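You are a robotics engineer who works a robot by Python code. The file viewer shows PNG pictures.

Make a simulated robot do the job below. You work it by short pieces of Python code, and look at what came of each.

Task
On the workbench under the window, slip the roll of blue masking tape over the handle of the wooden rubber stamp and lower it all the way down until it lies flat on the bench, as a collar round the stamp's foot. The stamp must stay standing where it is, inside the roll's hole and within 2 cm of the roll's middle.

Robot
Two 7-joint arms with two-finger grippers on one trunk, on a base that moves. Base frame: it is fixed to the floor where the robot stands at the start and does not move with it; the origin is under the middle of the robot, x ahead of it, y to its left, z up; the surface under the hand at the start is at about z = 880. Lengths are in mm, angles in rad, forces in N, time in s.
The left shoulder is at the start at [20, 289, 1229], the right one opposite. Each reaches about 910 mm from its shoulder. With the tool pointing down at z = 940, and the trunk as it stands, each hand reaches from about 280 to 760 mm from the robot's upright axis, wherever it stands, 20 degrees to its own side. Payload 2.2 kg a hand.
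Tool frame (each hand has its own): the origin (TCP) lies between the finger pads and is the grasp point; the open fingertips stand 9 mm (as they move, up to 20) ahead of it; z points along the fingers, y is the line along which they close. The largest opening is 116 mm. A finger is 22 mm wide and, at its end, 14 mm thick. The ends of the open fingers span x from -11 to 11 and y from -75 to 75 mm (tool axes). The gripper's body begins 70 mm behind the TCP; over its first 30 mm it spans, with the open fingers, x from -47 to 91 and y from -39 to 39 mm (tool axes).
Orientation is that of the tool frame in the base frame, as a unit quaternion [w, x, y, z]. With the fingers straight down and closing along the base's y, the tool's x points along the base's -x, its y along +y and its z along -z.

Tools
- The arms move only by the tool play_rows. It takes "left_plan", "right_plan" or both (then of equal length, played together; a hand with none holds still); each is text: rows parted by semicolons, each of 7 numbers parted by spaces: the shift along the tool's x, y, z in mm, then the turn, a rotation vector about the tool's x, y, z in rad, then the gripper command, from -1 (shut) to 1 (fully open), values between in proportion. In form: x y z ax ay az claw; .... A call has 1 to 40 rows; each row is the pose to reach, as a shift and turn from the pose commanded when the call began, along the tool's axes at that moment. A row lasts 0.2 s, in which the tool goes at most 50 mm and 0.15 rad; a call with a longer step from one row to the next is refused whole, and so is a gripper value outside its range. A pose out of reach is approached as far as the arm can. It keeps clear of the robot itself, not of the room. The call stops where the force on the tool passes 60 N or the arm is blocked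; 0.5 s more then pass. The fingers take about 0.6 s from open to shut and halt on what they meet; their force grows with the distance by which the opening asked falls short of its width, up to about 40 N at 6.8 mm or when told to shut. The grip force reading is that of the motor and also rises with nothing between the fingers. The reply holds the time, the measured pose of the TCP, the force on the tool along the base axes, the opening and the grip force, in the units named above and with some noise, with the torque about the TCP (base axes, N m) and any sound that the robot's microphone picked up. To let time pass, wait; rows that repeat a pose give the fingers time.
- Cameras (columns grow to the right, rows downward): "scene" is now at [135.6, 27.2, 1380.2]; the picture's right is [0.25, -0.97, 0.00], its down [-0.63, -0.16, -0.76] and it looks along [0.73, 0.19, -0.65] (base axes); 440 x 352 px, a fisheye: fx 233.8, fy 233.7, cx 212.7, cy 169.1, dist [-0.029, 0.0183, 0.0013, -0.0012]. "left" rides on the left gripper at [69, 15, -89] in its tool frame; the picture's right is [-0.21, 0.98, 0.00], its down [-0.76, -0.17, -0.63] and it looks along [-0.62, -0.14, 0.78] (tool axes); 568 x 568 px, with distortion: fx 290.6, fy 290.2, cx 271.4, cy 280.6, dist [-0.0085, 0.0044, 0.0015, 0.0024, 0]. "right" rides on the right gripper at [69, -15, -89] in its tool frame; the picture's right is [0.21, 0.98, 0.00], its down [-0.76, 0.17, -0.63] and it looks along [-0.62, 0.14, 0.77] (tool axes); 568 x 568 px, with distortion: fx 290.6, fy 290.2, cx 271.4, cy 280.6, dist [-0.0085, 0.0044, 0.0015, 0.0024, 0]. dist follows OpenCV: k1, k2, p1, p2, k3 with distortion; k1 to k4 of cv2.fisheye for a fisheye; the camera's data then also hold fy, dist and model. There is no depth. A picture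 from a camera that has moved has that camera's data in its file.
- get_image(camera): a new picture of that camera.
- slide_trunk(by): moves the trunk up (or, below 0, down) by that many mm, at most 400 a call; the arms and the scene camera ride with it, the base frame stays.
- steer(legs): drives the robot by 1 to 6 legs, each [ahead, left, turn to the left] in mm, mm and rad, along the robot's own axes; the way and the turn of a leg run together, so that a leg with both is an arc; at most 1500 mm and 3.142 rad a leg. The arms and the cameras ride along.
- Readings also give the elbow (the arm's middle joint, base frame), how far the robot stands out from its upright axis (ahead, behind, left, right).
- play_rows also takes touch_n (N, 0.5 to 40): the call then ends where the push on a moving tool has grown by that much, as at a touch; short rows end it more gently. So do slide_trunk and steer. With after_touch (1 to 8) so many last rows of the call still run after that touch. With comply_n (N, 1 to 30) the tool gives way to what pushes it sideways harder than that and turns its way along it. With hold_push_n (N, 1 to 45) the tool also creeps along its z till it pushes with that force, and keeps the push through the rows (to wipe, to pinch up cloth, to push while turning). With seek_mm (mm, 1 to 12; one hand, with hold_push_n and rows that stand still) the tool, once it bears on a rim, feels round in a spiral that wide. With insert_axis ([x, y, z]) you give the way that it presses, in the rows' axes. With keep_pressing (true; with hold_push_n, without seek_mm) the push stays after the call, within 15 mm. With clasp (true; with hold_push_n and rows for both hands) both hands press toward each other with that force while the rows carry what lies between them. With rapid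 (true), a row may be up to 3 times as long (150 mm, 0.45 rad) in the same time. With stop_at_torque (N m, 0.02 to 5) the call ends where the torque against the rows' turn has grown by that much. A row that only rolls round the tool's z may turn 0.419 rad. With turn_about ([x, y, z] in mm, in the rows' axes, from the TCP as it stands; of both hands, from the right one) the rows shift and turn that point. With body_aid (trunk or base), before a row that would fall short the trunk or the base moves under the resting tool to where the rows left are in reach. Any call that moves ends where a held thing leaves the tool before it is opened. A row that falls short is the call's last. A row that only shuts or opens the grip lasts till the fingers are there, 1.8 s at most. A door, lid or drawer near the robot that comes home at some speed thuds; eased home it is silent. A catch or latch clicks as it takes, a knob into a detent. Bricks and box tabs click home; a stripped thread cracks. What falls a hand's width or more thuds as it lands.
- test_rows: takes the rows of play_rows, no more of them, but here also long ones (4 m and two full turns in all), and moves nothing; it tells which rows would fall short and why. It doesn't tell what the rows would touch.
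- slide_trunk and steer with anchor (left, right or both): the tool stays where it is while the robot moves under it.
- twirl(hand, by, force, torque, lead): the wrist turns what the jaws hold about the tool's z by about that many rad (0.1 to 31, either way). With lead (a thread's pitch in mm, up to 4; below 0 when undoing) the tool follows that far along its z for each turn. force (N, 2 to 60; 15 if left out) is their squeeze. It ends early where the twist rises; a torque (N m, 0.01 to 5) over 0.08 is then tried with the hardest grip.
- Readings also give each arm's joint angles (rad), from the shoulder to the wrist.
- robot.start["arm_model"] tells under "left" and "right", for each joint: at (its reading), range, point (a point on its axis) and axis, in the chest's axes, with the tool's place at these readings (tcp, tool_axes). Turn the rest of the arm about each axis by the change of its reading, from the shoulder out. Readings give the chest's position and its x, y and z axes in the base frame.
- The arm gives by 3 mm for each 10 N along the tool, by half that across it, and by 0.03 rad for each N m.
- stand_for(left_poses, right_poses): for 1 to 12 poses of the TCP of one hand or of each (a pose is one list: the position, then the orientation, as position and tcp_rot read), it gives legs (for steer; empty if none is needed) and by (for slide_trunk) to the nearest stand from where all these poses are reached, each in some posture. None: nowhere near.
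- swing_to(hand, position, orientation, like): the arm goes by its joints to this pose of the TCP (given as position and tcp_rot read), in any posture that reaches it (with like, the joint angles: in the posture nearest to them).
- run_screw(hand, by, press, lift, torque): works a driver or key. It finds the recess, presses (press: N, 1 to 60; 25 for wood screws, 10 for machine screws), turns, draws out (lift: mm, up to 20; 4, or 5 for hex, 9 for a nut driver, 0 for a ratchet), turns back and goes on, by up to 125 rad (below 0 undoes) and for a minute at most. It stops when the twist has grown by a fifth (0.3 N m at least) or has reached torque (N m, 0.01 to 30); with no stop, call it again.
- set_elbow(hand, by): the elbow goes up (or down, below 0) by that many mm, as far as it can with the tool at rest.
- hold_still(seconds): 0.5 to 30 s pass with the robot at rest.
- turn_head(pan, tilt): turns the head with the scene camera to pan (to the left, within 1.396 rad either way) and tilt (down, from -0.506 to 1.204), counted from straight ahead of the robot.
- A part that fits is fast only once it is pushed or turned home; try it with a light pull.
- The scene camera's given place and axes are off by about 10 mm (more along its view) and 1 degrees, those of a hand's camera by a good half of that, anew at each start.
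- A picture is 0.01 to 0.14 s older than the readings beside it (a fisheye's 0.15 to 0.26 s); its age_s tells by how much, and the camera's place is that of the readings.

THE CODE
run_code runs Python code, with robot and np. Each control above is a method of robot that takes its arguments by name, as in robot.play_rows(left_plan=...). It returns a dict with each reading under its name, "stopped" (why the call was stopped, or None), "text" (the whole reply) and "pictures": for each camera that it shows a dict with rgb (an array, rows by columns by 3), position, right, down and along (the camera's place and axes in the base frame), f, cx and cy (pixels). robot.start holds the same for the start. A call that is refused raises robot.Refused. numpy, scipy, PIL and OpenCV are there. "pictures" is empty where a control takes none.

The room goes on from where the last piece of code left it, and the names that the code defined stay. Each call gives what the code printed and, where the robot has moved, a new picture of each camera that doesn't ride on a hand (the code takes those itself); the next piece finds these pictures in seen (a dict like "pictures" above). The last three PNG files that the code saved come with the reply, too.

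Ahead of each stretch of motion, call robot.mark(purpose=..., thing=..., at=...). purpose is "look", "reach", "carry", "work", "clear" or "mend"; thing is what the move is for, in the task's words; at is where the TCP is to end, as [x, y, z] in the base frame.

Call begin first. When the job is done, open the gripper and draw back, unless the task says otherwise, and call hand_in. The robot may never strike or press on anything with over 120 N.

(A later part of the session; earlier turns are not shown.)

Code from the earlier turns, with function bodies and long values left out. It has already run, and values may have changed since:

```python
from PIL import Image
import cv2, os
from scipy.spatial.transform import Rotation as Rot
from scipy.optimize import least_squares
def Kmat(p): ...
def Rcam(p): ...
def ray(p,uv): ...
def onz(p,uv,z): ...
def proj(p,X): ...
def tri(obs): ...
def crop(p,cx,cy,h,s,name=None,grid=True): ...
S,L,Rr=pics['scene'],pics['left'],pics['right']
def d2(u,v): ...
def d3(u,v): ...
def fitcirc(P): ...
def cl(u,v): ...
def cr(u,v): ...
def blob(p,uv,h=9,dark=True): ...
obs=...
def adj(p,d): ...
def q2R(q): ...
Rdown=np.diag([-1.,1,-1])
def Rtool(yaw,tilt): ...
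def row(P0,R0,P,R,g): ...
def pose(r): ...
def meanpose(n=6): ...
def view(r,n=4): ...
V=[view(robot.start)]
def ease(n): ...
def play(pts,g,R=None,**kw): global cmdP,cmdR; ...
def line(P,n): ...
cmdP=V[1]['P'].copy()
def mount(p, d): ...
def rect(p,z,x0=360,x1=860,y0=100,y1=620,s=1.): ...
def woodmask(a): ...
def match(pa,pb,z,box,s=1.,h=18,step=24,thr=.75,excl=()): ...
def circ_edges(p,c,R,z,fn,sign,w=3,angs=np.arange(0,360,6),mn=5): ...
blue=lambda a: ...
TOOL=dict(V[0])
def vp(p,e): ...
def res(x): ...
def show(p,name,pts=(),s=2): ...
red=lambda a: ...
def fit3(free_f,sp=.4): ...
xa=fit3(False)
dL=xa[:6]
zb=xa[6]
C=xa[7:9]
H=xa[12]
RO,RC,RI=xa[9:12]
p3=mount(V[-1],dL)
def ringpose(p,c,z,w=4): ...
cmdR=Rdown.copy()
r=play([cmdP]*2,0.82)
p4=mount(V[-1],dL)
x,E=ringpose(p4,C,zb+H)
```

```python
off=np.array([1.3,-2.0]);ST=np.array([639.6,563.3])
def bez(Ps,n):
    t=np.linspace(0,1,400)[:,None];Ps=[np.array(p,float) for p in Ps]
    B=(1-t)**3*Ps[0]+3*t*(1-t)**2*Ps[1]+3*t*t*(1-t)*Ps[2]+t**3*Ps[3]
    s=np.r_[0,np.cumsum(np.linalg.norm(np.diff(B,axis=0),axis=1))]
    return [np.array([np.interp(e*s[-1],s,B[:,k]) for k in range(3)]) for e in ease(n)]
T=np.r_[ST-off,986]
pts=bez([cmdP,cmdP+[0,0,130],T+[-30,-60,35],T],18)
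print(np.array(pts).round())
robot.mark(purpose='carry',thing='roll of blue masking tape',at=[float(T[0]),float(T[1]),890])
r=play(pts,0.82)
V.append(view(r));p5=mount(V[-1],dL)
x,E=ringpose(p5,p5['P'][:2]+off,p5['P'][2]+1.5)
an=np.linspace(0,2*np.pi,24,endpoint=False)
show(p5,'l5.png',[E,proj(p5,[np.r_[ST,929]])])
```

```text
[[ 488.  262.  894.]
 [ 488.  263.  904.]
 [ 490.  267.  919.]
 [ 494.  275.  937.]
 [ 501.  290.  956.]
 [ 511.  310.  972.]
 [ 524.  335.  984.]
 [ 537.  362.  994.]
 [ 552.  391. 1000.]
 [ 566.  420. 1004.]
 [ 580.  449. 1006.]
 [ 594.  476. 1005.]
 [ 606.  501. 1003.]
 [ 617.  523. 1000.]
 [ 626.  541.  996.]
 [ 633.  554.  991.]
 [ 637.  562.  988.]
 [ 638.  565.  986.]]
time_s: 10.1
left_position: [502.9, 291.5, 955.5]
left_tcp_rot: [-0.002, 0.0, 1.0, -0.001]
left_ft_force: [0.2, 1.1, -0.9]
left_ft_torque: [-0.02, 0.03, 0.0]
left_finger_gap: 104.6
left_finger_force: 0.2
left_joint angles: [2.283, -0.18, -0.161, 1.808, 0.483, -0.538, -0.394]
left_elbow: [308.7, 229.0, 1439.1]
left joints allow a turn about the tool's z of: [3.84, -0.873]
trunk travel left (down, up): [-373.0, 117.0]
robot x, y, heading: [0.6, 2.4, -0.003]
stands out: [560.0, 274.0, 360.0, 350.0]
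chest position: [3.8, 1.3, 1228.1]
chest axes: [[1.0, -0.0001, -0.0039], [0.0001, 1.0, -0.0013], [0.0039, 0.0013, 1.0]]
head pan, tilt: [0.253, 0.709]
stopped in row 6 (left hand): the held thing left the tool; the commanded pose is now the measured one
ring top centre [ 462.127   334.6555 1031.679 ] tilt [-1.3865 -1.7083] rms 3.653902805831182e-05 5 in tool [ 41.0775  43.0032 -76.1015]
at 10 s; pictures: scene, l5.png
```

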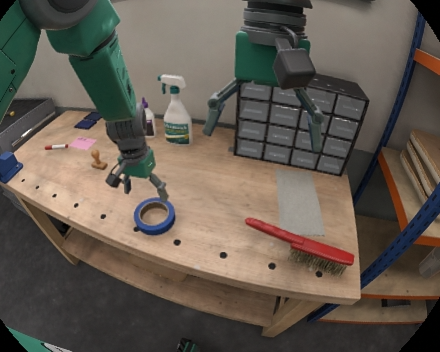

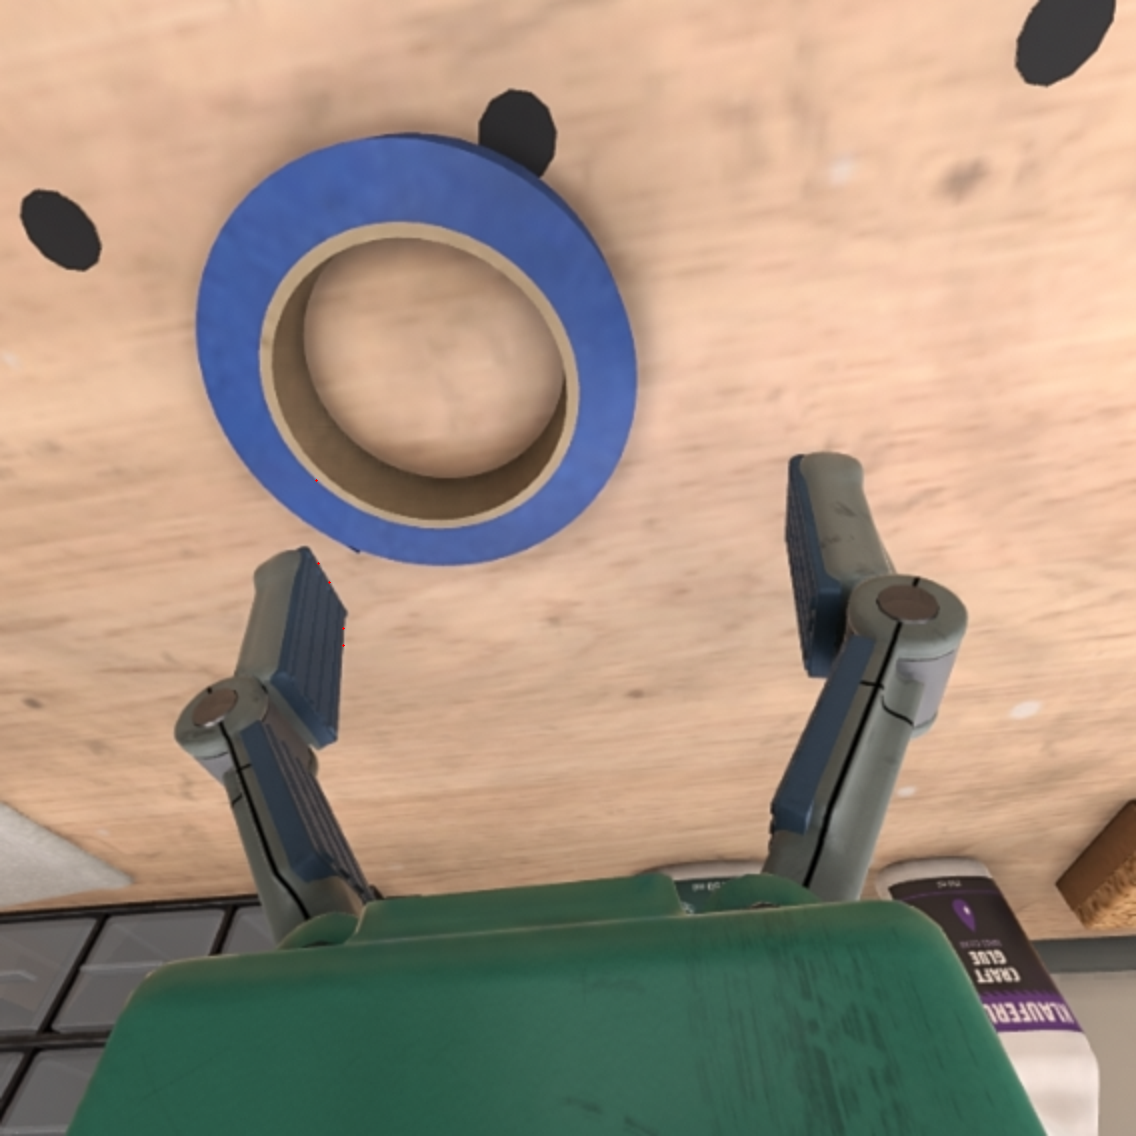

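```python
x,E=ringpose(p5,C,zb+H,w=5)
Image.fromarray(np.hstack([crop(V[-1],150,325,65,7),crop(V[-1],415,283,65,7)])).save('a.png')
Image.fromarray(np.hstack([crop(V[2],130,330,65,7),crop(V[2],440,288,65,7)])).save('b.png')
Image.fromarray(np.hstack([crop(V[4],130,330,65,7),crop(V[4],440,288,65,7)])).save('c.png')
pt=mount(TOOL,dL)
def onx(p,uv,x):
    d=ray(p,uv); t=(x-p['position'][0])/d[:,0]
    return p['position']+d*t[:,None]
print('open near',onx(pt,[(129.7,283.3),(125,345),(425.5,229),(432,297)],9.5))
print('open far',onx(pt,[(151.5,315.5),(152,376),(419.8,269),(422.3,338)],-9.5))
print('now near',onx(pt,[(153.5,273.5),(146,337),(394.5,229),(408,294)],9.5))
print('now far',onx(pt,[(173,305),(168,369),(392.7,268),(403,335)],-9.5))
print(onx(pt,[(88,366),(480,309),(107,353),(454,302)],11))
```

```text
ring top centre [486.7719 262.2095 892.5877] tilt [-0.0044  0.0008] rms 0.05897783904220364 60 in tool [ 15.8762 -29.1645  63.0348]
open near [[  9.5    -57.1979   9.0876]
 [  9.5    -45.0431 -24.3497]
 [  9.5     57.097    8.6478]
 [  9.5     45.5766 -24.2165]]
open far [[ -9.5    -57.1838   9.0323]
 [ -9.5    -45.9986 -23.0844]
 [ -9.5     57.4333   9.9132]
 [ -9.5     45.5176 -22.771 ]]
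now near [[  9.5    -47.9935  12.9699]
 [  9.5    -38.6355 -22.3563]
 [  9.5     47.7489  12.3265]
 [  9.5     40.2824 -21.6969]]
now far [[ -9.5    -48.1578  13.6964]
 [ -9.5    -40.4715 -21.0462]
 [ -9.5     48.1656  13.3132]
 [ -9.5     40.4557 -20.6068]]
[[ 11.     -52.9371 -31.759 ]
 [ 11.      53.1824 -31.9791]
 [ 11.     -48.6363 -27.8767]
 [ 11.      48.8945 -28.516 ]]
at 10 s; pictures: a.png, b.png, c.png
```

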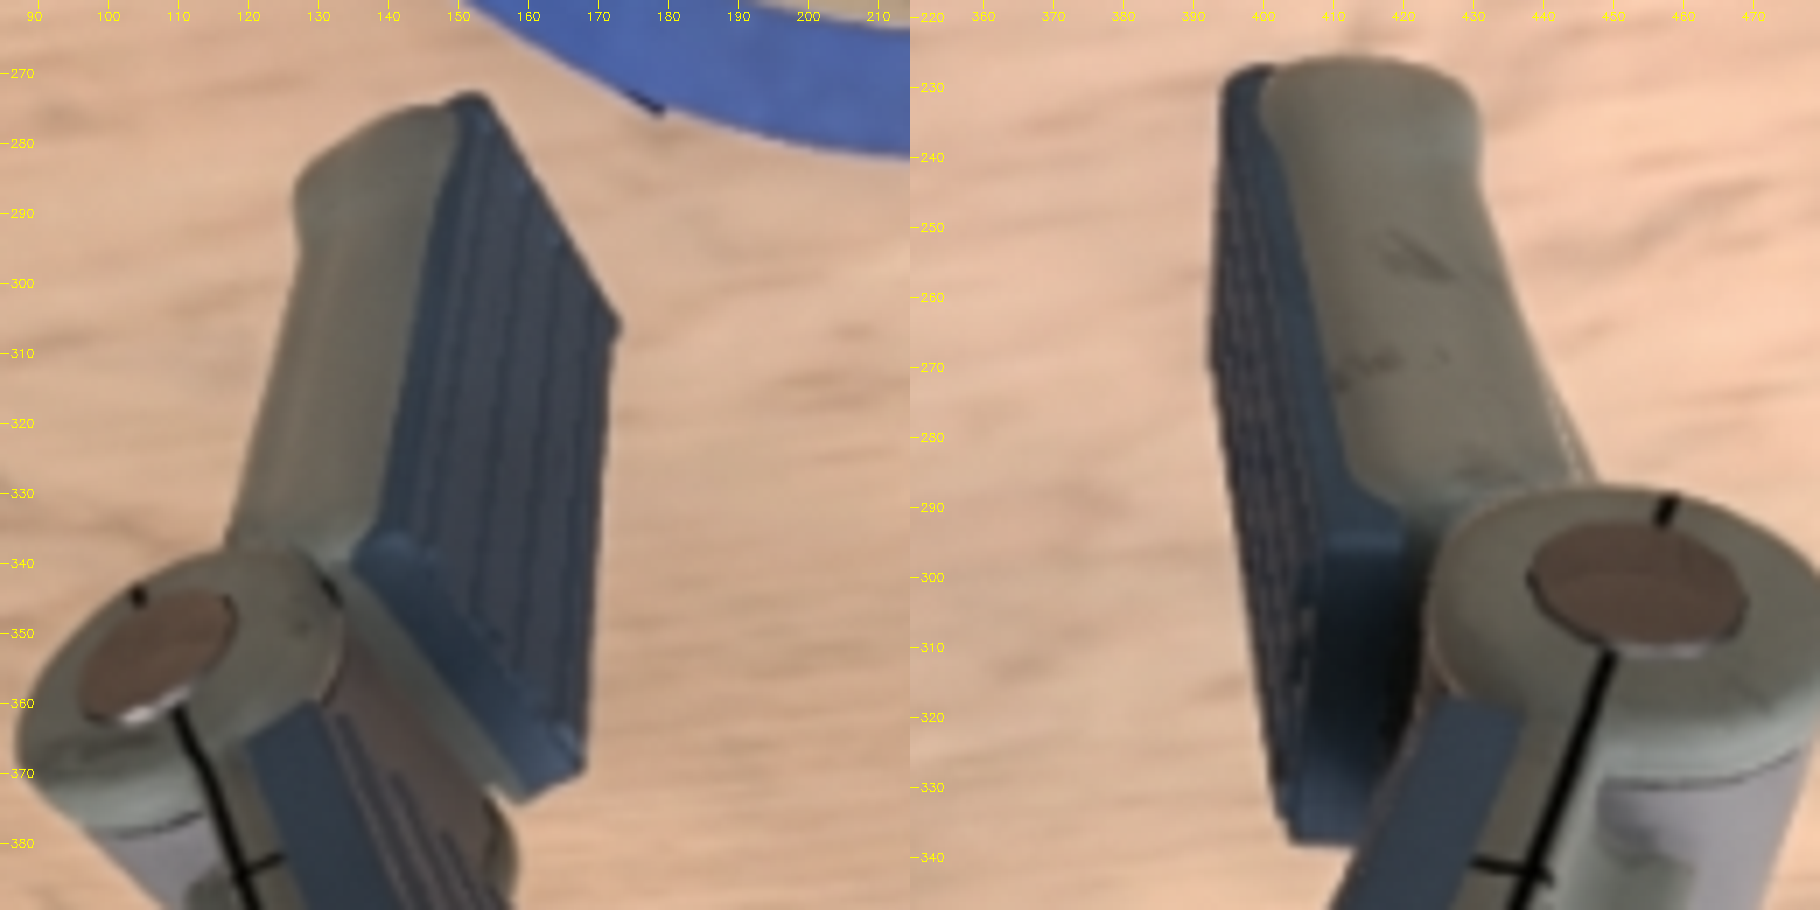

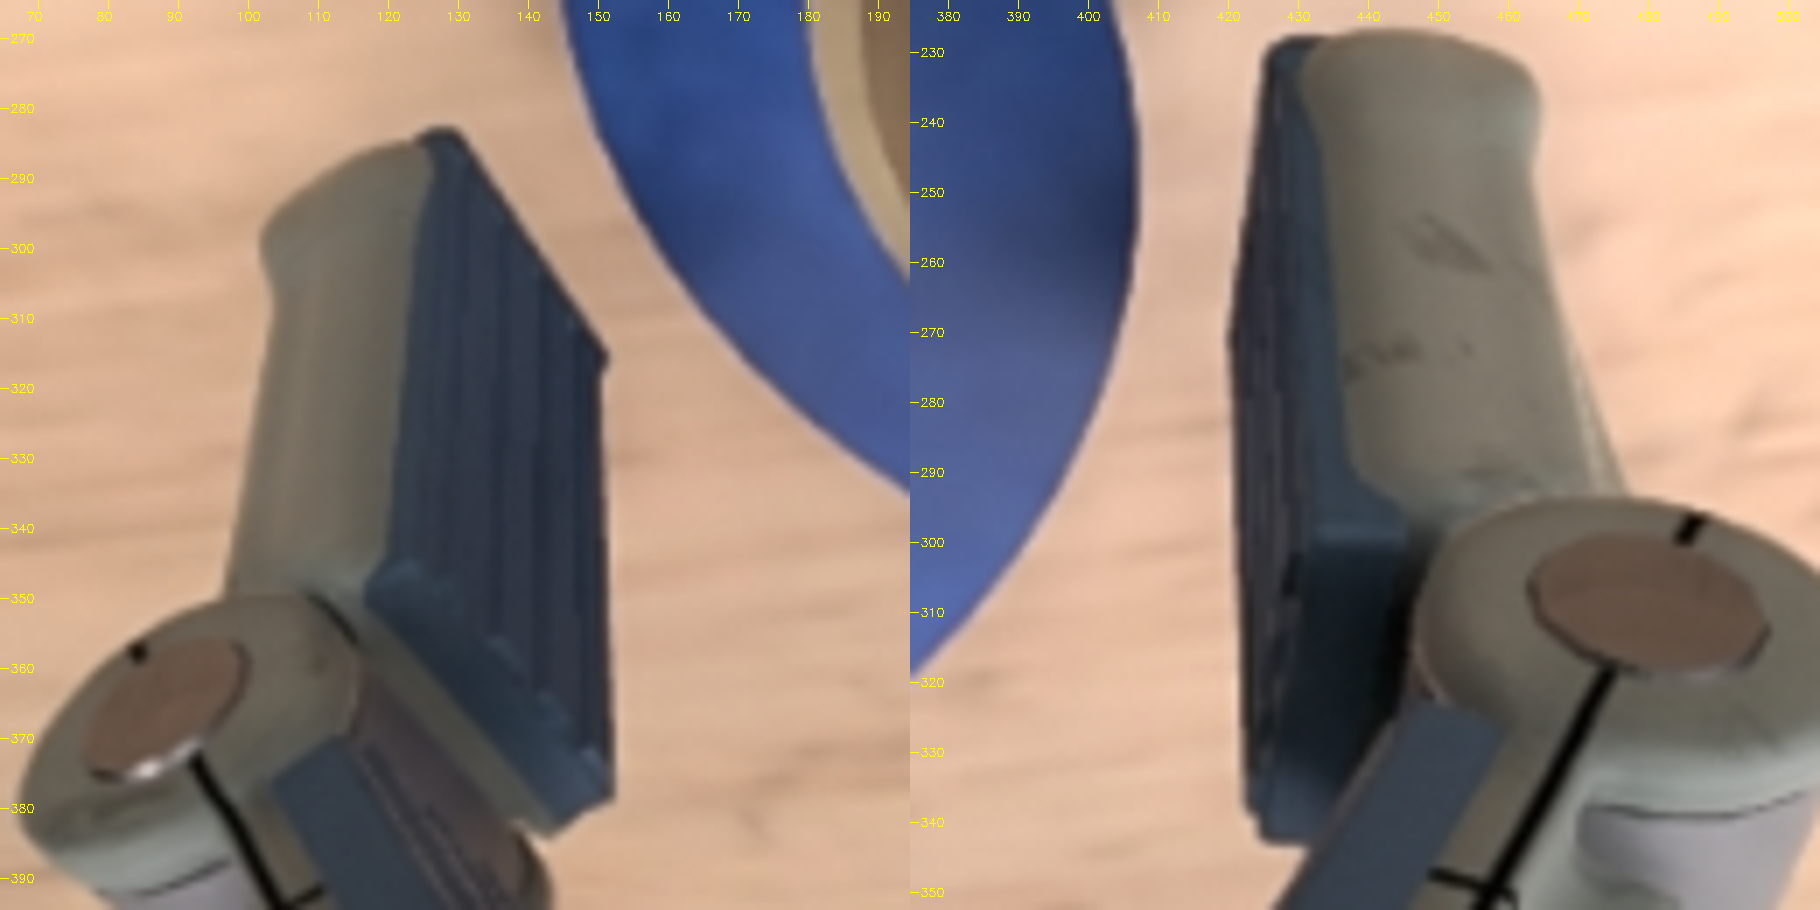

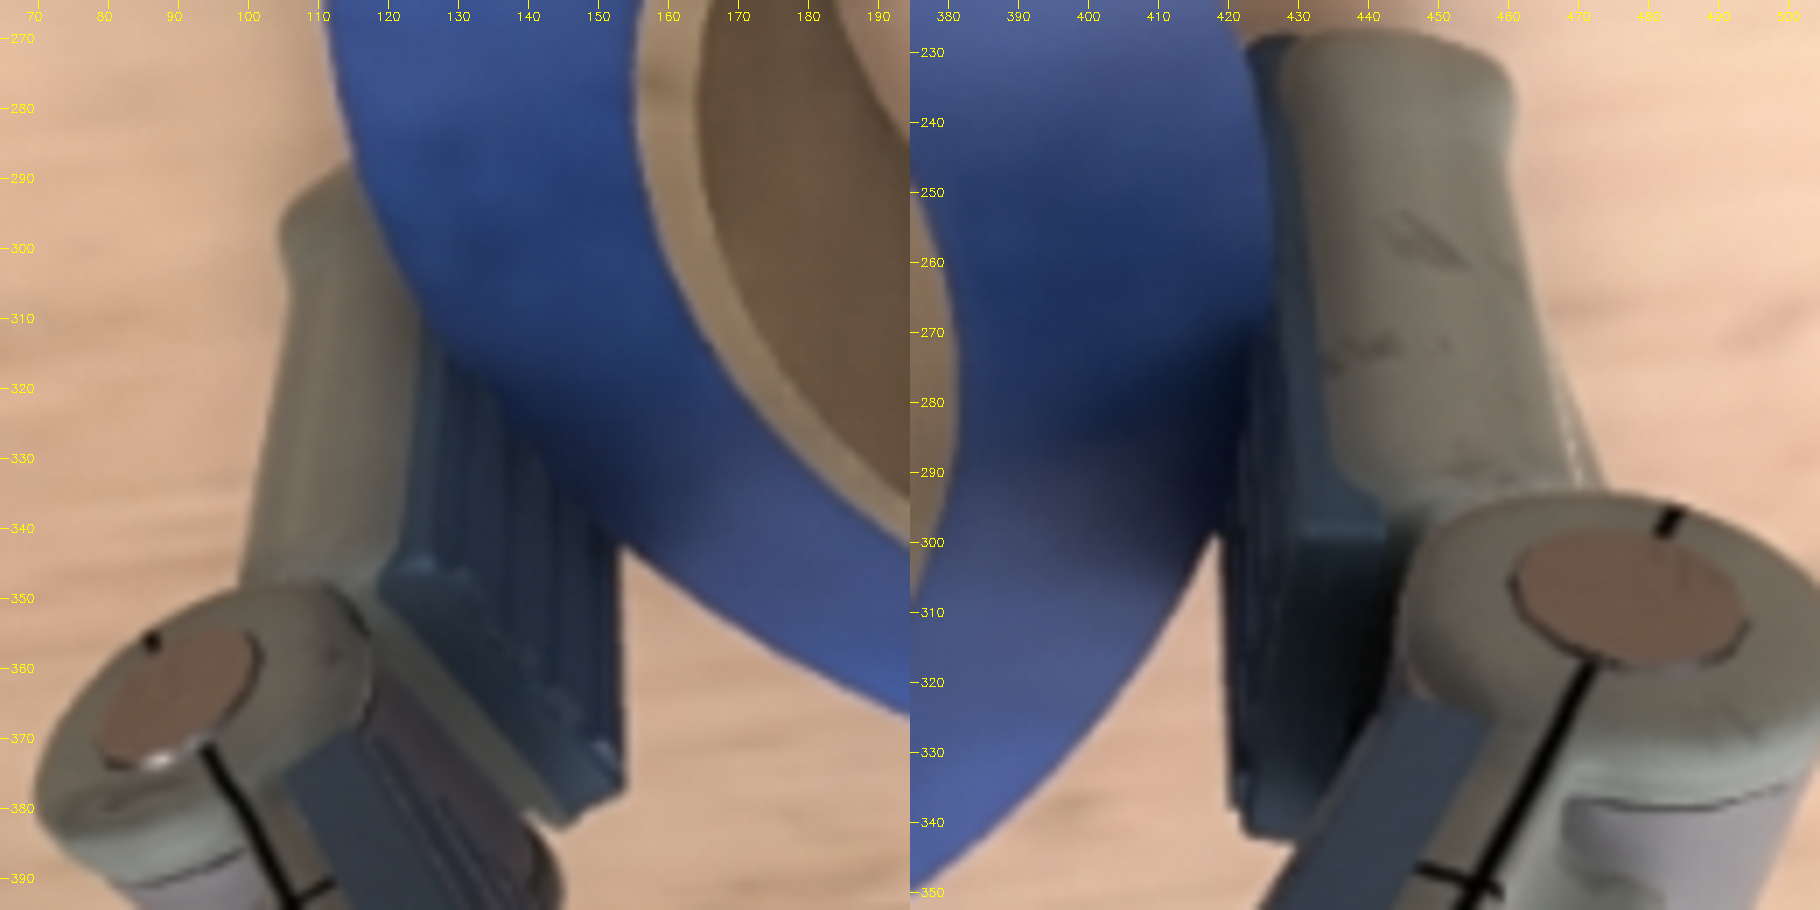

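```python
k=122/114.3
cam=np.array([69,15,-89.])+dL[:3];cam2=np.array([0,0,9])+(cam-[0,0,9])*k
dL2=np.r_[cam2-[69,15,-89],dL[3:]];print(dL2)
zb2=zb+(dL[2]-dL2[2]);print('bench',zb2)
pt=mount(TOOL,dL2)
def cb(u,v): return (375+(u-910)/7-.5,223+v/7-.5)
kn=onx(pt,[cb(*q) for q in [(1413,610),(1460,530),(1600,494),(1750,530),(1560,700),(1440,690)]]+[d2(1025,635)],11.7)
print('knuckle',fitcirc(kn[:,1:]))
print('back edge near',onx(pt,[cb(*q) for q in [(1400,30),(1540,90),(1532,180),(1580,340),(1630,495)]],7))
def cb2(u,v): return (65+u/7-.5,265+v/7-.5)
print('back edge other',onx(pt,[cb2(*q) for q in [(262,235),(272,310),(225,590)]],7))
kn=onx(pt,[cb2(*q) for q in [(20,780),(100,650),(280,592),(358,680)]],11.7);print('knuckle',fitcirc(kn[:,1:]))
p0=mount(vp(V[0],xa[16:22]),dL2)
c=onz(p0,[(294.3,271.8),(327.6,267.8),(328.3,280),(295.7,283.3)],zb2+14);ST=c.mean(0)[:2];print(c,ST)
PIV=np.array([21,-66.])
def finger_pts(th,par=False):
    # points of the +y finger, closed by th from open
    pa=np.radians(19.8);a=np.array([np.sin(pa),np.cos(pa)]);n=np.array([np.cos(pa),-np.sin(pa)]);tip=np.array([61,9.]);K=np.array([56.6,-34.6])
    D=[];Pp=[]
    for s in np.linspace(0,37,14):
        for t in np.linspace(0,14+s*.08,5):
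            for x in np.linspace(-11,11,7): D.append([x,*(tip-a*s+n*t)])
    for s in np.linspace(0,1,9):
        for an in np.linspace(0,2*np.pi,20,endpoint=False):
            for x in np.linspace(-12,12,5): Pp.append([x,*(K+(PIV-K)*s+10*np.array([np.cos(an),np.sin(an)]))])
    D=np.array(D);Pp=np.array(Pp)
    def rot(P,c,t):
        Q=P.copy();v=P[:,1:]-c;Q[:,1]=c[0]+v[:,0]*np.cos(t)-v[:,1]*np.sin(t);Q[:,2]=c[1]+v[:,0]*np.sin(t)+v[:,1]*np.cos(t);return Q
    if par: D=rot(D,K,-(th-pa))
    return rot(D,PIV,th),rot(Pp,PIV,th)
from scipy.optimize import brentq
body=np.array([[x,y,z] for x in np.linspace(-47,91,24) for y in np.linspace(-39,39,14) for z in(-70,-85,-100)])
def stamp_d(P):
    q=np.abs(P-[0,0,7])-[14.3,30.7,7];foot=np.linalg.norm(np.maximum(q,0),axis=1)+np.minimum(q.max(1),0)
    hd=np.min([np.linalg.norm(P-[0,0,z],axis=1)-r for z,r in((16,7.5),(22,7),(28,7),(34,7),(42,9.5),(50,12.5),(56,14.5),(62,15.3))],0)
    return foot,hd
def Rgrip(yaw,al,ga): # tool +y points to the roll's centre
    return Rot.from_euler('z',yaw).as_matrix()@Rot.from_euler('y',ga).as_matrix()@Rot.from_euler('x',al).as_matrix()@Rdown
for par in (False,True):
  th=brentq(lambda t:finger_pts(t,par)[0][0,1]-9.7,0,1.2);D,Pp=finger_pts(th,par);zt=D[0,2];print('par',par,'th',np.degrees(th),'tip z',zt)
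  for al in (0,6,12):
    for ga in (0,20,30,35,40,45):
        R=Rgrip(-np.pi/2,np.radians(al),np.radians(ga))
        T=np.array([-46.1,0,12.5])-R@[0,0,zt]
        Wp=np.vstack([D,Pp])@R.T+T;B=body@R.T+T
        f,h=stamp_d(Wp);hs=min(stamp_d(Wp+[0,0,dz])[1].min() for dz in range(0,70,3))
        ins=Wp[Wp[:,2]<25];rr=np.hypot(ins[:,0],ins[:,1])
        print(al,ga,'foot %.1f handle %.1f swept %.1f body %.1f bodyz %.0f lowest %.1f maxr %.1f at'%(f.min(),h.min(),hs,stamp_d(B)[1].min(),B[:,2].min(),Wp[:,2].min(),rr.max()),ins[rr.argmax()].round(1),R[:,2].round(2))
```

```text
[ 5.6812  0.4038  0.8784 -0.0073  0.0044  0.0005]
bench 873.4809231525593
knuckle (array([ 55.8914, -35.1595]), np.float64(6.747675205611182), np.float64(0.7376275319177296))
back edge near [[  7.      69.8541  12.463 ]
 [  7.      73.2676   4.5995]
 [  7.      69.2686  -2.754 ]
 [  7.      65.3776 -14.85  ]
 [  7.      62.3349 -24.7158]]
back edge other [[  7.     -75.1733   6.4016]
 [  7.     -70.6345  -1.3193]
 [  7.     -62.3887 -23.2917]]
knuckle (array([-55.1917, -35.2589]), np.float64(7.774469019712095), np.float64(0.6564903622768784))
[[619.0472 534.6585 887.4809]
 [623.3133 595.97   887.4809]
 [652.5158 594.4843 887.4809]
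 [646.9857 532.6656 887.4809]] [635.4655 564.4446]
par False th 35.712071839386034 tip z 18.245534006260534
0 0 foot 6.2 handle -8.9 swept -10.7 body 24.1 bodyz 101 lowest 8.7 maxr 38.0 at [-36.4 -11.   12.5] [ 0.  0. -1.]
0 20 foot 4.8 handle -8.7 swept -10.4 body 27.1 bodyz 79 lowest 5.1 maxr 37.8 at [-36.4  10.3  16.3] [-0.    0.34 -0.94]
0 30 foot 3.9 handle -3.8 swept -6.7 body 30.6 bodyz 65 lowest 3.7 maxr 37.6 at [-36.4  -9.5   7. ] [-0.    0.5  -0.87]
0 35 foot 3.4 handle -1.0 swept -4.5 body 33.0 bodyz 58 lowest 3.0 maxr 37.5 at [-36.4  -9.    6.2] [-0.    0.57 -0.82]
0 40 foot 2.8 handle 1.6 swept -2.1 body 35.5 bodyz 50 lowest 2.5 maxr 38.1 at [-29.4 -24.3  24.3] [-0.    0.64 -0.77]
0 45 foot 2.1 handle 4.3 swept 0.1 body 38.5 bodyz 42 lowest 2.0 maxr 39.4 at [-28.6 -27.1  24.1] [-0.    0.71 -0.71]
6 0 foot 7.4 handle -5.7 swept -6.5 body 30.2 bodyz 96 lowest 11.1 maxr 38.1 at [-36.5  11.   13.5] [ 0.1   0.   -0.99]
6 20 foot 6.3 handle -5.2 swept -6.2 body 33.0 bodyz 75 lowest 7.4 maxr 38.0 at [-36.5 -10.7   9.7] [ 0.1   0.34 -0.93]
6 30 foot 5.7 handle -1.2 swept -2.7 body 36.4 bodyz 61 lowest 5.8 maxr 38.5 at [-33.  -19.8  24.9] [ 0.1   0.5  -0.86]
6 35 foot 5.3 handle 1.6 swept -0.5 body 38.7 bodyz 54 lowest 5.0 maxr 39.1 at [-33.  -20.8  23.1] [ 0.1   0.57 -0.81]
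6 40 foot 4.9 handle 4.5 swept 1.9 body 41.1 bodyz 46 lowest 4.4 maxr 40.1 at [-32.5 -23.5  23.4] [ 0.1   0.64 -0.76]
6 45 foot 4.3 handle 7.4 swept 3.0 body 43.9 bodyz 38 lowest 3.7 maxr 41.5 at [-32.  -26.3  23.3] [ 0.1  0.7 -0.7]
12 0 foot 8.3 handle -1.5 swept -2.1 body 36.8 bodyz 91 lowest 13.6 maxr 38.2 at [-36.6  11.   14.5] [ 0.21  0.   -0.98]
12 20 foot 7.6 handle -1.1 swept -1.7 body 39.4 bodyz 70 lowest 9.7 maxr 39.0 at [-35.6 -15.9  24. ] [ 0.21  0.33 -0.92]
12 30 foot 7.2 handle 2.6 swept 1.6 body 42.6 bodyz 57 lowest 7.9 maxr 40.2 at [-35.4 -19.1  23.5] [ 0.21  0.49 -0.85]
12 35 foot 7.0 handle 5.0 swept 3.8 body 44.7 bodyz 50 lowest 7.1 maxr 41.3 at [-35.3 -21.6  24.1] [ 0.21  0.56 -0.8 ]
12 40 foot 6.7 handle 7.6 swept 5.0 body 47.0 bodyz 42 lowest 6.2 maxr 42.7 at [-35.1 -24.3  24.4] [ 0.21  0.63 -0.75]
12 45 foot 6.4 handle 10.5 swept 5.4 body 49.7 bodyz 35 lowest 5.5 maxr 44.3 at [-34.9 -27.3  24.2] [ 0.21  0.69 -0.69]
par True th 49.39679523973608 tip z 23.977254938980643
0 0 foot 8.0 handle 0.4 swept 0.4 body 29.8 bodyz 106 lowest 12.5 maxr 38.0 at [-36.4 -11.   15.3] [ 0.  0. -1.]
0 20 foot 7.6 handle 1.4 swept 0.9 body 32.7 bodyz 85 lowest 8.7 maxr 39.8 at [-36.4 -16.2  24.8] [-0.    0.34 -0.94]
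0 30 foot 7.4 handle 4.4 swept 3.5 body 36.3 bodyz 70 lowest 7.0 maxr 41.3 at [-36.4 -19.5  24.3] [-0.    0.5  -0.87]
0 35 foot 7.3 handle 6.6 swept 5.5 body 38.7 bodyz 63 lowest 6.2 maxr 42.6 at [-36.4 -22.1  24.8] [-0.    0.57 -0.82]
0 40 foot 7.2 handle 9.2 swept 5.9 body 41.2 bodyz 54 lowest 5.4 maxr 43.1 at [-36.4 -23.1  22.9] [-0.    0.64 -0.77]
0 45 foot 7.0 handle 11.8 swept 6.1 body 44.1 bodyz 46 lowest 4.7 maxr 45.9 at [-36.4 -27.9  24.8] [-0.    0.71 -0.71]
6 0 foot 8.3 handle 5.5 swept 5.1 body 35.7 bodyz 102 lowest 13.5 maxr 39.2 at [-37.6 -11.   24.8] [ 0.1   0.   -0.99]
6 20 foot 8.2 handle 5.8 swept 5.4 body 38.6 bodyz 80 lowest 9.7 maxr 41.0 at [-37.9 -15.5  23. ] [ 0.1   0.34 -0.93]
6 30 foot 8.2 handle 8.8 swept 7.3 body 42.0 bodyz 66 lowest 7.9 maxr 42.5 at [-38.2 -18.5  22.6] [ 0.1   0.5  -0.86]
6 35 foot 8.2 handle 10.8 swept 7.3 body 44.3 bodyz 59 lowest 7.0 maxr 43.9 at [-38.5 -21.   23.3] [ 0.1   0.57 -0.81]
6 40 foot 8.2 handle 13.0 swept 7.3 body 46.7 bodyz 51 lowest 6.2 maxr 45.5 at [-38.8 -23.6  23.6] [ 0.1   0.64 -0.76]
6 45 foot 8.2 handle 15.1 swept 7.2 body 49.6 bodyz 42 lowest 5.4 maxr 47.3 at [-39.1 -26.5  23.5] [ 0.1  0.7 -0.7]
12 0 foot 9.3 handle 10.1 swept 7.6 body 42.2 bodyz 96 lowest 14.5 maxr 39.9 at [-38.4 -11.   22.9] [ 0.21  0.   -0.98]
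12 20 foot 8.6 handle 10.3 swept 7.7 body 44.9 bodyz 75 lowest 10.6 maxr 42.6 at [-39.6 -15.8  23.7] [ 0.21  0.33 -0.92]
12 30 foot 8.6 handle 12.9 swept 7.7 body 48.1 bodyz 62 lowest 8.7 maxr 44.4 at [-40.2 -18.9  23.2] [ 0.21  0.49 -0.85]
12 35 foot 8.6 handle 15.0 swept 7.7 body 50.3 bodyz 54 lowest 7.8 maxr 46.0 at [-40.8 -21.3  23.8] [ 0.21  0.56 -0.8 ]
12 40 foot 8.6 handle 15.6 swept 7.7 body 52.6 bodyz 46 lowest 7.0 maxr 47.8 at [-41.3 -24.   24. ] [ 0.21  0.63 -0.75]
12 45 foot 8.6 handle 15.6 swept 7.7 body 55.3 bodyz 39 lowest 6.1 maxr 49.8 at [-41.9 -26.9  23.9] [ 0.21  0.69 -0.69]
at 10 s; pictures: none, as the robot has not moved
```

```python
print('prox back',onx(pt,[d2(175,795),d2(210,850),d2(262,948)],9),onx(pt,[d2(950,755),d2(920,820),d2(882,895)],0))
W={n:onz(p0,uv,zb2)[0] for n,c,uv in obs if c=='L' and n[0].islower()}
def resect(p,key):
    ro=[(W[n],uv) for n,c,uv in obs if c==key and n in W]
    return adj(p,least_squares(lambda d:np.concatenate([proj(adj(p,d),X)[0]-uv for X,uv in ro]+[d/[20,20,20,.02,.02,.02]*.3]),np.zeros(6),x_scale='jac').x)
pr=resect(Rr,'R');ps_=resect(S,'S')
PROF=[(14,7.6),(20,6.8),(28,6.3),(35,6.8),(42,9.3),(49,12.6),(55,14.4),(61,15),(67,13.8),(72,10.4),(75,5.5),(76,0)]
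def overlay(p,cx,cy,h,s,P):
    a=crop(p,cx,cy,h,s,grid=False)
    for u,v in proj(p,P): cv2.circle(a,(int((u-int(cx-h)+.5)*s),int((v-int(cy-h)+.5)*s)),1,(0,255,255),-1)
    return a
an=np.linspace(0,2*np.pi,30,endpoint=False)
HP=np.vstack([np.c_[ST[0]+r_*np.cos(an),ST[1]+r_*np.sin(an),np.full(30,zb2+z)] for z,r_ in PROF])
Image.fromarray(np.hstack([overlay(p0,312,282,30,10,HP),overlay(pr,516,310,30,10,HP),overlay(ps_,99,159,20,15,HP)])).save('a.png')
crop(S,265,100,70,8,'b.png')
zz=np.linspace(14,76,63);PP=np.c_[np.interp(zz,*np.array(PROF).T),zz]
def stamp_d(P):
    q=np.abs(P-[0,0,7])-[14.3,30.7,7];foot=np.linalg.norm(np.maximum(q,0),axis=1)+np.minimum(q.max(1),0)
    rr=np.hypot(P[:,0],P[:,1]);hd=np.hypot(rr[:,None]-PP[:,0],P[:,2:3]-PP[:,1]).min(1)
    return foot,np.where(rr<np.interp(P[:,2],zz,PP[:,0],0,0),-hd,hd)
def finger_pts(th,dist=0.):
    pa=np.radians(19.8);a=np.array([np.sin(pa),np.cos(pa)]);n=np.array([np.cos(pa),-np.sin(pa)]);tip=np.array([61,9.]);K=np.array([55.8,-35.1])
    D=[];Pp=[]
    for s in np.linspace(0,37,19):
        for x in np.linspace(-10.5,10.5,7):
            for t in np.linspace(0,14.3-4*(x/10.5)**2,4): D.append([x,*(tip-a*s+n*t)])
    for s in np.linspace(0,1,9):
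        for an in np.linspace(0,2*np.pi,20,endpoint=False):
            for x in np.linspace(-12,12,5): Pp.append([x,*(K+(PIV-K)*s+(8+2*s)*np.array([np.cos(an),np.sin(an)]))])
    D=np.array(D);Pp=np.array(Pp)
    def rot(P,c,t):
        Q=P.copy();v=P[:,1:]-c;Q[:,1]=c[0]+v[:,0]*np.cos(t)-v[:,1]*np.sin(t);Q[:,2]=c[1]+v[:,0]*np.sin(t)+v[:,1]*np.cos(t);return Q
    return rot(rot(D,K,dist),PIV,th),rot(Pp,PIV,th)
th=brentq(lambda t:finger_pts(t)[0][0,1]-9.2,0,1.2);D,Pp=finger_pts(th);zt=D[0,2]
for al in (4,8,12):
    for ga in (25,30,35,40,45):
        R=Rgrip(-np.pi/2,np.radians(al),np.radians(ga))
        T=np.array([-46.3,0,14.5])-R@[0,0,zt]
        Wp=np.vstack([D,Pp])@R.T+T;B=body@R.T+T;O=(D*[1,-1,1])@R.T+T
        f,h=stamp_d(Wp);hs=min(stamp_d(Wp+[0,0,dz])[1].min() for dz in range(0,17,4))
        ins=Wp[Wp[:,2]<25];rr=np.hypot(ins[:,0],ins[:,1])
        print(al,ga,'foot %.1f handle %.1f swept %.1f lowest %.1f upper corner %.1f maxr %.1f at'%(f.min(),h.min(),hs,O[:,2].min(),Wp[24,2],rr.max()),ins[rr.argmax()].round(1))
```

```text
prox back [[  9.     -53.5972 -43.6871]
 [  9.     -43.5586 -52.5845]
 [  9.     -31.171  -64.6456]] [[  0.      51.7719 -46.4844]
 [  0.      44.5379 -54.096 ]
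 [  0.      36.983  -61.6588]]
4 25 foot 8.2 handle -2.5 swept -3.0 lowest 6.2 upper corner 19.5 maxr 38.4 at [-37.1  -9.8  10.6]
4 30 foot 8.2 handle -0.4 swept -1.1 lowest 5.6 upper corner 20.3 maxr 38.3 at [-37.1  -9.4   9.8]
4 35 foot 8.1 handle 2.2 swept 1.1 lowest 5.0 upper corner 21.0 maxr 38.4 at [-33.2 -19.3  23.8]
4 40 foot 8.0 handle 5.1 swept 3.4 lowest 4.5 upper corner 21.7 maxr 39.1 at [-32.8 -21.4  23.6]
4 45 foot 7.8 handle 7.8 swept 5.7 lowest 4.1 upper corner 22.4 maxr 40.5 at [-31.9 -24.9  24.6]
8 25 foot 8.6 handle 0.1 swept -0.3 lowest 5.1 upper corner 20.1 maxr 38.6 at [-35.1 -16.1  24.1]
8 30 foot 8.6 handle 2.2 swept 1.8 lowest 4.5 upper corner 20.9 maxr 39.1 at [-34.8 -17.9  24.5]
8 35 foot 8.6 handle 4.7 swept 3.7 lowest 4.0 upper corner 21.6 maxr 39.8 at [-34.5 -19.8  24.5]
8 40 foot 8.6 handle 7.3 swept 6.2 lowest 3.5 upper corner 22.2 maxr 40.7 at [-34.2 -21.9  24.3]
8 45 foot 8.5 handle 10.1 swept 8.4 lowest 3.2 upper corner 22.8 maxr 41.7 at [-33.9 -24.2  23.8]
12 25 foot 8.8 handle 3.0 swept 3.0 lowest 3.9 upper corner 20.7 maxr 39.8 at [-36.2 -16.4  24.8]
12 30 foot 8.8 handle 5.0 swept 4.7 lowest 3.4 upper corner 21.4 maxr 40.1 at [-36.2 -17.2  23.3]
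12 35 foot 8.8 handle 7.2 swept 6.8 lowest 2.9 upper corner 22.1 maxr 40.8 at [-36.1 -19.1  23.5]
12 40 foot 8.8 handle 9.7 swept 9.0 lowest 2.6 upper corner 22.7 maxr 42.2 at [-35.8 -22.4  24.9]
12 45 foot 8.8 handle 12.5 swept 11.4 lowest 2.3 upper corner 23.3 maxr 43.4 at [-35.6 -24.7  24.4]
at 10 s; pictures: a.png, b.png
```

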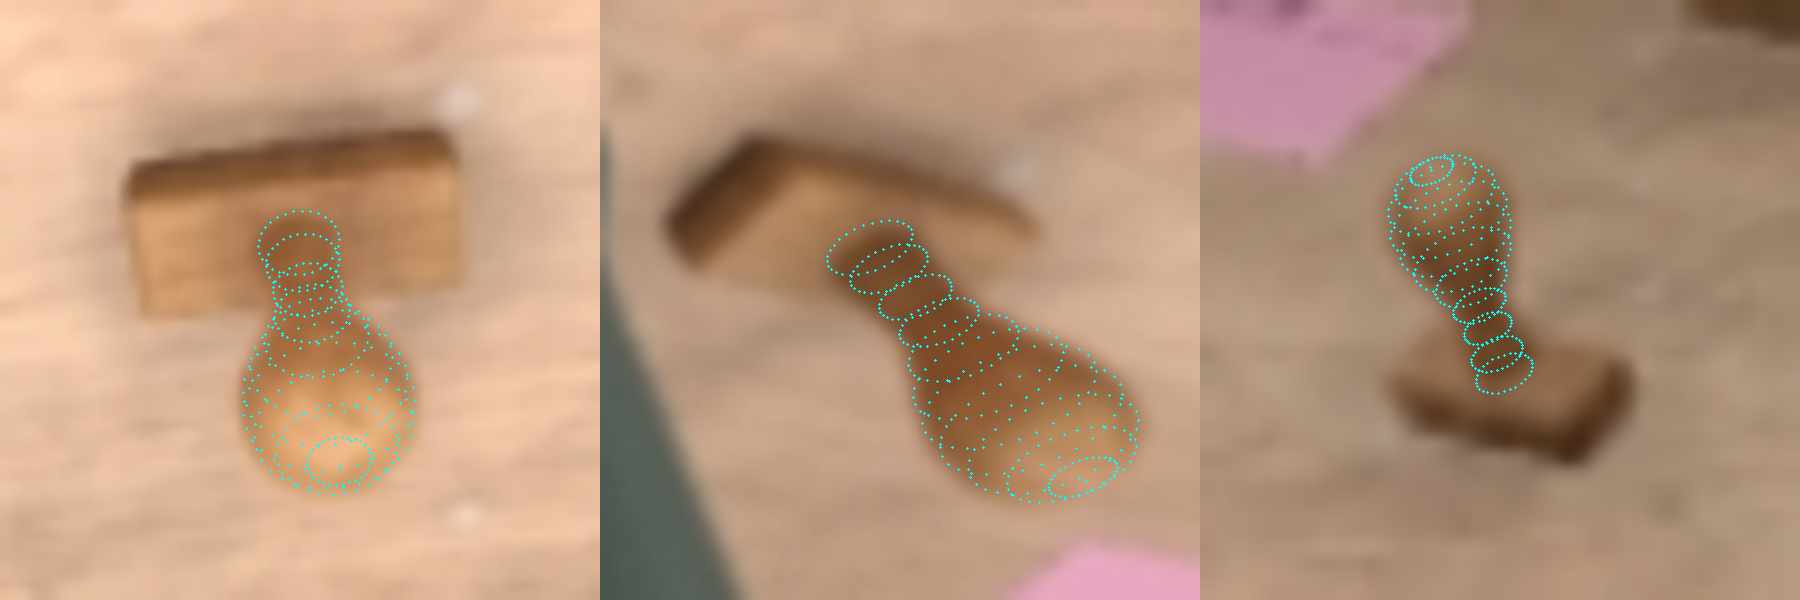

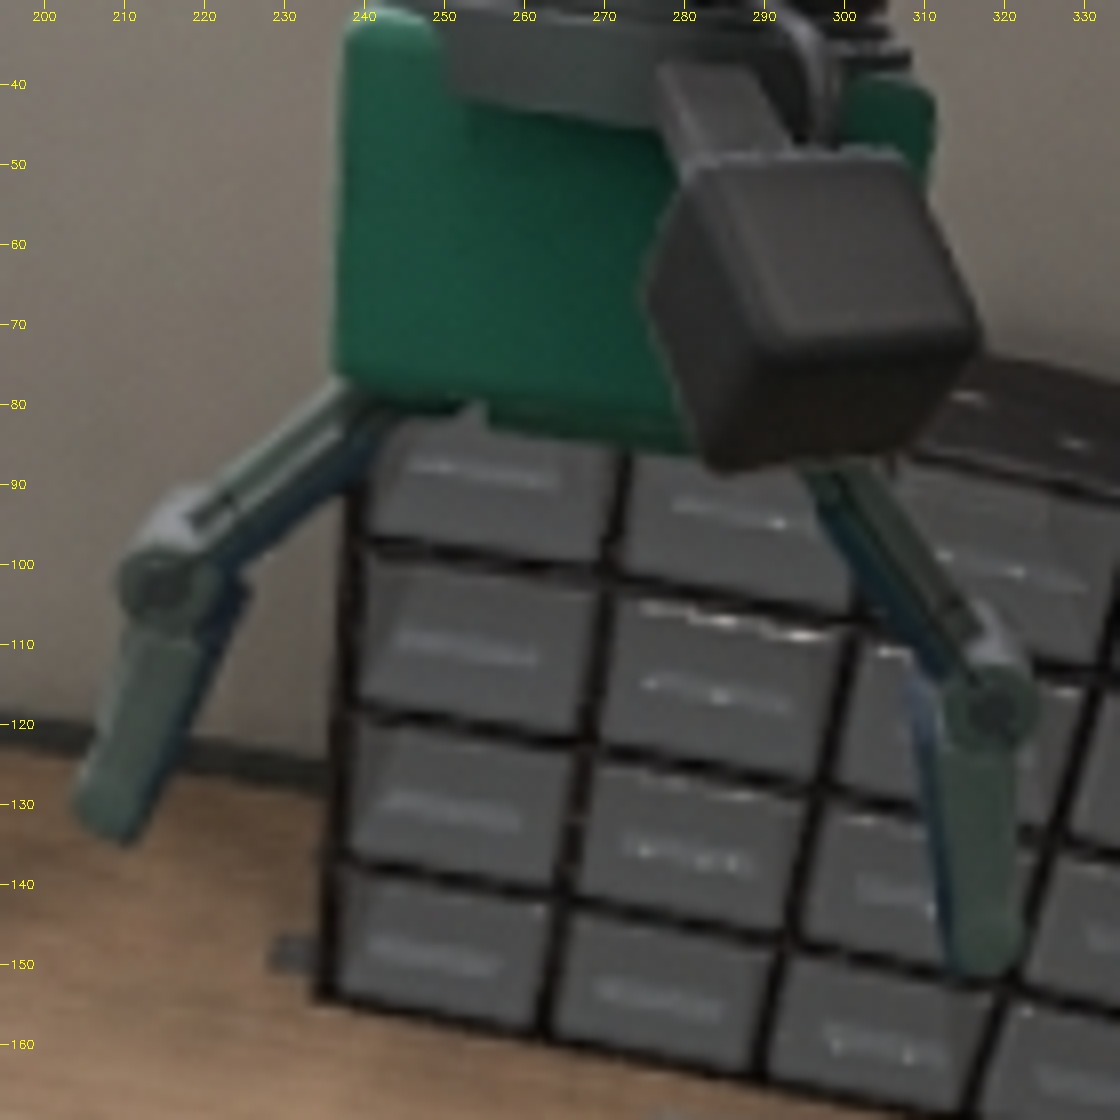

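```python
p5=mount(V[5],dL2)
x,E=ringpose(p5,[482,263],zb2+H,w=4);C=x[:2]
GA=np.radians(45)
def grip_pose(c,yaw,h,al=0.,ga=GA,rad=46.4,zt=18.3):
    R=Rgrip(yaw,al,ga);u=np.array([-np.sin(yaw),np.cos(yaw)])
    return np.r_[np.array(c)-rad*u,zb2+h]-R@[0,0,zt],R
YS=np.radians(-94.5)
for yaw in (0,-30,-45,-60,-94.5):
    y=np.radians(yaw)
    seq=[grip_pose(C,y,50),grip_pose(C,y,17.5),grip_pose(C,y,100),grip_pose(ST,YS,115),grip_pose(ST,YS,17.5)]
    print(yaw,seq[0][0],robot.test_rows(left_plan=';'.join(row(cmdP,cmdR,P,R,0) for P,R in seq))['text'])
for al,ga,h0 in ((0,45,17.5),(2,43,17.5),(2,45,18.5),(0,48,19),(4,40,17.5)):
    R=Rgrip(-np.pi/2,np.radians(al),np.radians(ga))
    T=np.array([-46.3,0,h0])-R@[0,0,zt]
    Wp=np.vstack([D,Pp])@R.T+T
    f,h=stamp_d(Wp);hs=min(stamp_d(Wp+[0,0,dz])[1].min() for dz in range(0,17,4))
    ins=Wp[Wp[:,2]<25];rr=np.hypot(ins[:,0],ins[:,1])
    print(al,ga,h0,'foot %.1f handle %.1f swept %.1f maxr %.1f'%(f.min(),h.min(),hs,rr.max()),Wp[h.argmin()].round())
```

```text
ring top centre [482.0749 263.1902 898.7907] tilt [-0.0018  0.002 ] rms 0.05207332115372252 60 in tool [ 20.5979 -28.1963  56.8486]
0 [495.015  216.7902 936.421 ] every row is in reach
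-30 [470.0814 216.5366 936.421 ] every row is in reach
-45 [458.4152 221.2304 936.421 ] every row is in reach
-60 [448.3614 228.7838 936.421 ] every row is in reach
-94.5 [434.8027 253.9305 936.421 ] every row is in reach
0 45 17.5 foot 8.2 handle 4.8 swept 2.8 maxr 37.9 [ -9. -16.  50.]
2 43 17.5 foot 8.5 handle 4.8 swept 3.5 maxr 38.3 [-10. -15.  51.]
2 45 18.5 foot 8.8 handle 5.6 swept 4.4 maxr 38.4 [-10. -16.  52.]
0 48 19 foot 8.6 handle 6.0 swept 4.2 maxr 38.1 [ -9. -17.  51.]
4 40 17.5 foot 8.8 handle 4.2 swept 3.3 maxr 38.5 [-11. -14.  53.]
at 10 s; pictures: scene
```

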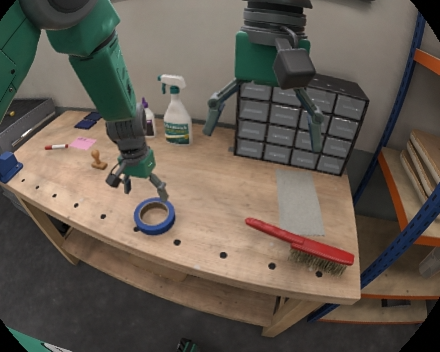

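```python
def play(pts,g,R=None,fr=None,**kw):
    global cmdP,cmdR
    R=cmdR if R is None else R
    n=len(pts);dv=Rot.from_matrix(cmdR.T@R).as_rotvec()
    gs=np.broadcast_to(g,(n,));fr=ease(n) if fr is None else fr
    plan=';'.join(row(cmdP,cmdR,P,cmdR@Rot.from_rotvec(dv*fr[i]).as_matrix(),gs[i]) for i,P in enumerate(pts))
    r=robot.play_rows(left_plan=plan,**kw)
    if r['stopped']: cmdP,cmdR=pose(r)
    else: cmdP,cmdR=np.array(pts[-1],float),R
    print('\n'.join(l for l in r['text'].split('\n') if not l.startswith(('right_','chest','head','stands','trunk','robot x'))))
    return r
AL,GA=np.radians(1),np.radians(46);YP=np.radians(-45)
P,R=grip_pose(C,YP,48,AL,GA)
robot.mark(purpose='mend',thing='roll of blue masking tape',at=[float(v) for v in grip_pose(C,YP,18.5,AL,GA)[0]])
n=12
r=play(line(P,n),0.82+(-0.27-0.82)*ease(n),R)
V.append(view(r));p6=mount(V[-1],dL2)
x,E=ringpose(p6,C,zb2+H,w=5);show(p6,'l6.png',[E]);print(P)
```

```text
time_s: 12.9
left_position: [458.2, 220.0, 933.6]
left_tcp_rot: [-0.359, 0.354, 0.85, 0.156]
left_ft_force: [0.6, 0.5, 0.3]
left_ft_torque: [-0.02, 0.02, -0.03]
left_finger_gap: 41.9
left_finger_force: 0.1
left_joint angles: [1.976, -0.243, 0.192, 1.361, -0.428, -1.377, -0.204]
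left_elbow: [351.8, 194.0, 1339.3]
left joints allow a turn about the tool's z of: [3.142, -0.698]
ring top centre [477.5536 262.437  910.1375] tilt [-0.2262  0.0754] rms 0.6270660381786949 27 in tool [-5.6537 43.2905 28.6341]
[458.3462 220.8477 934.1912]
at 13 s; pictures: scene, l6.png
```

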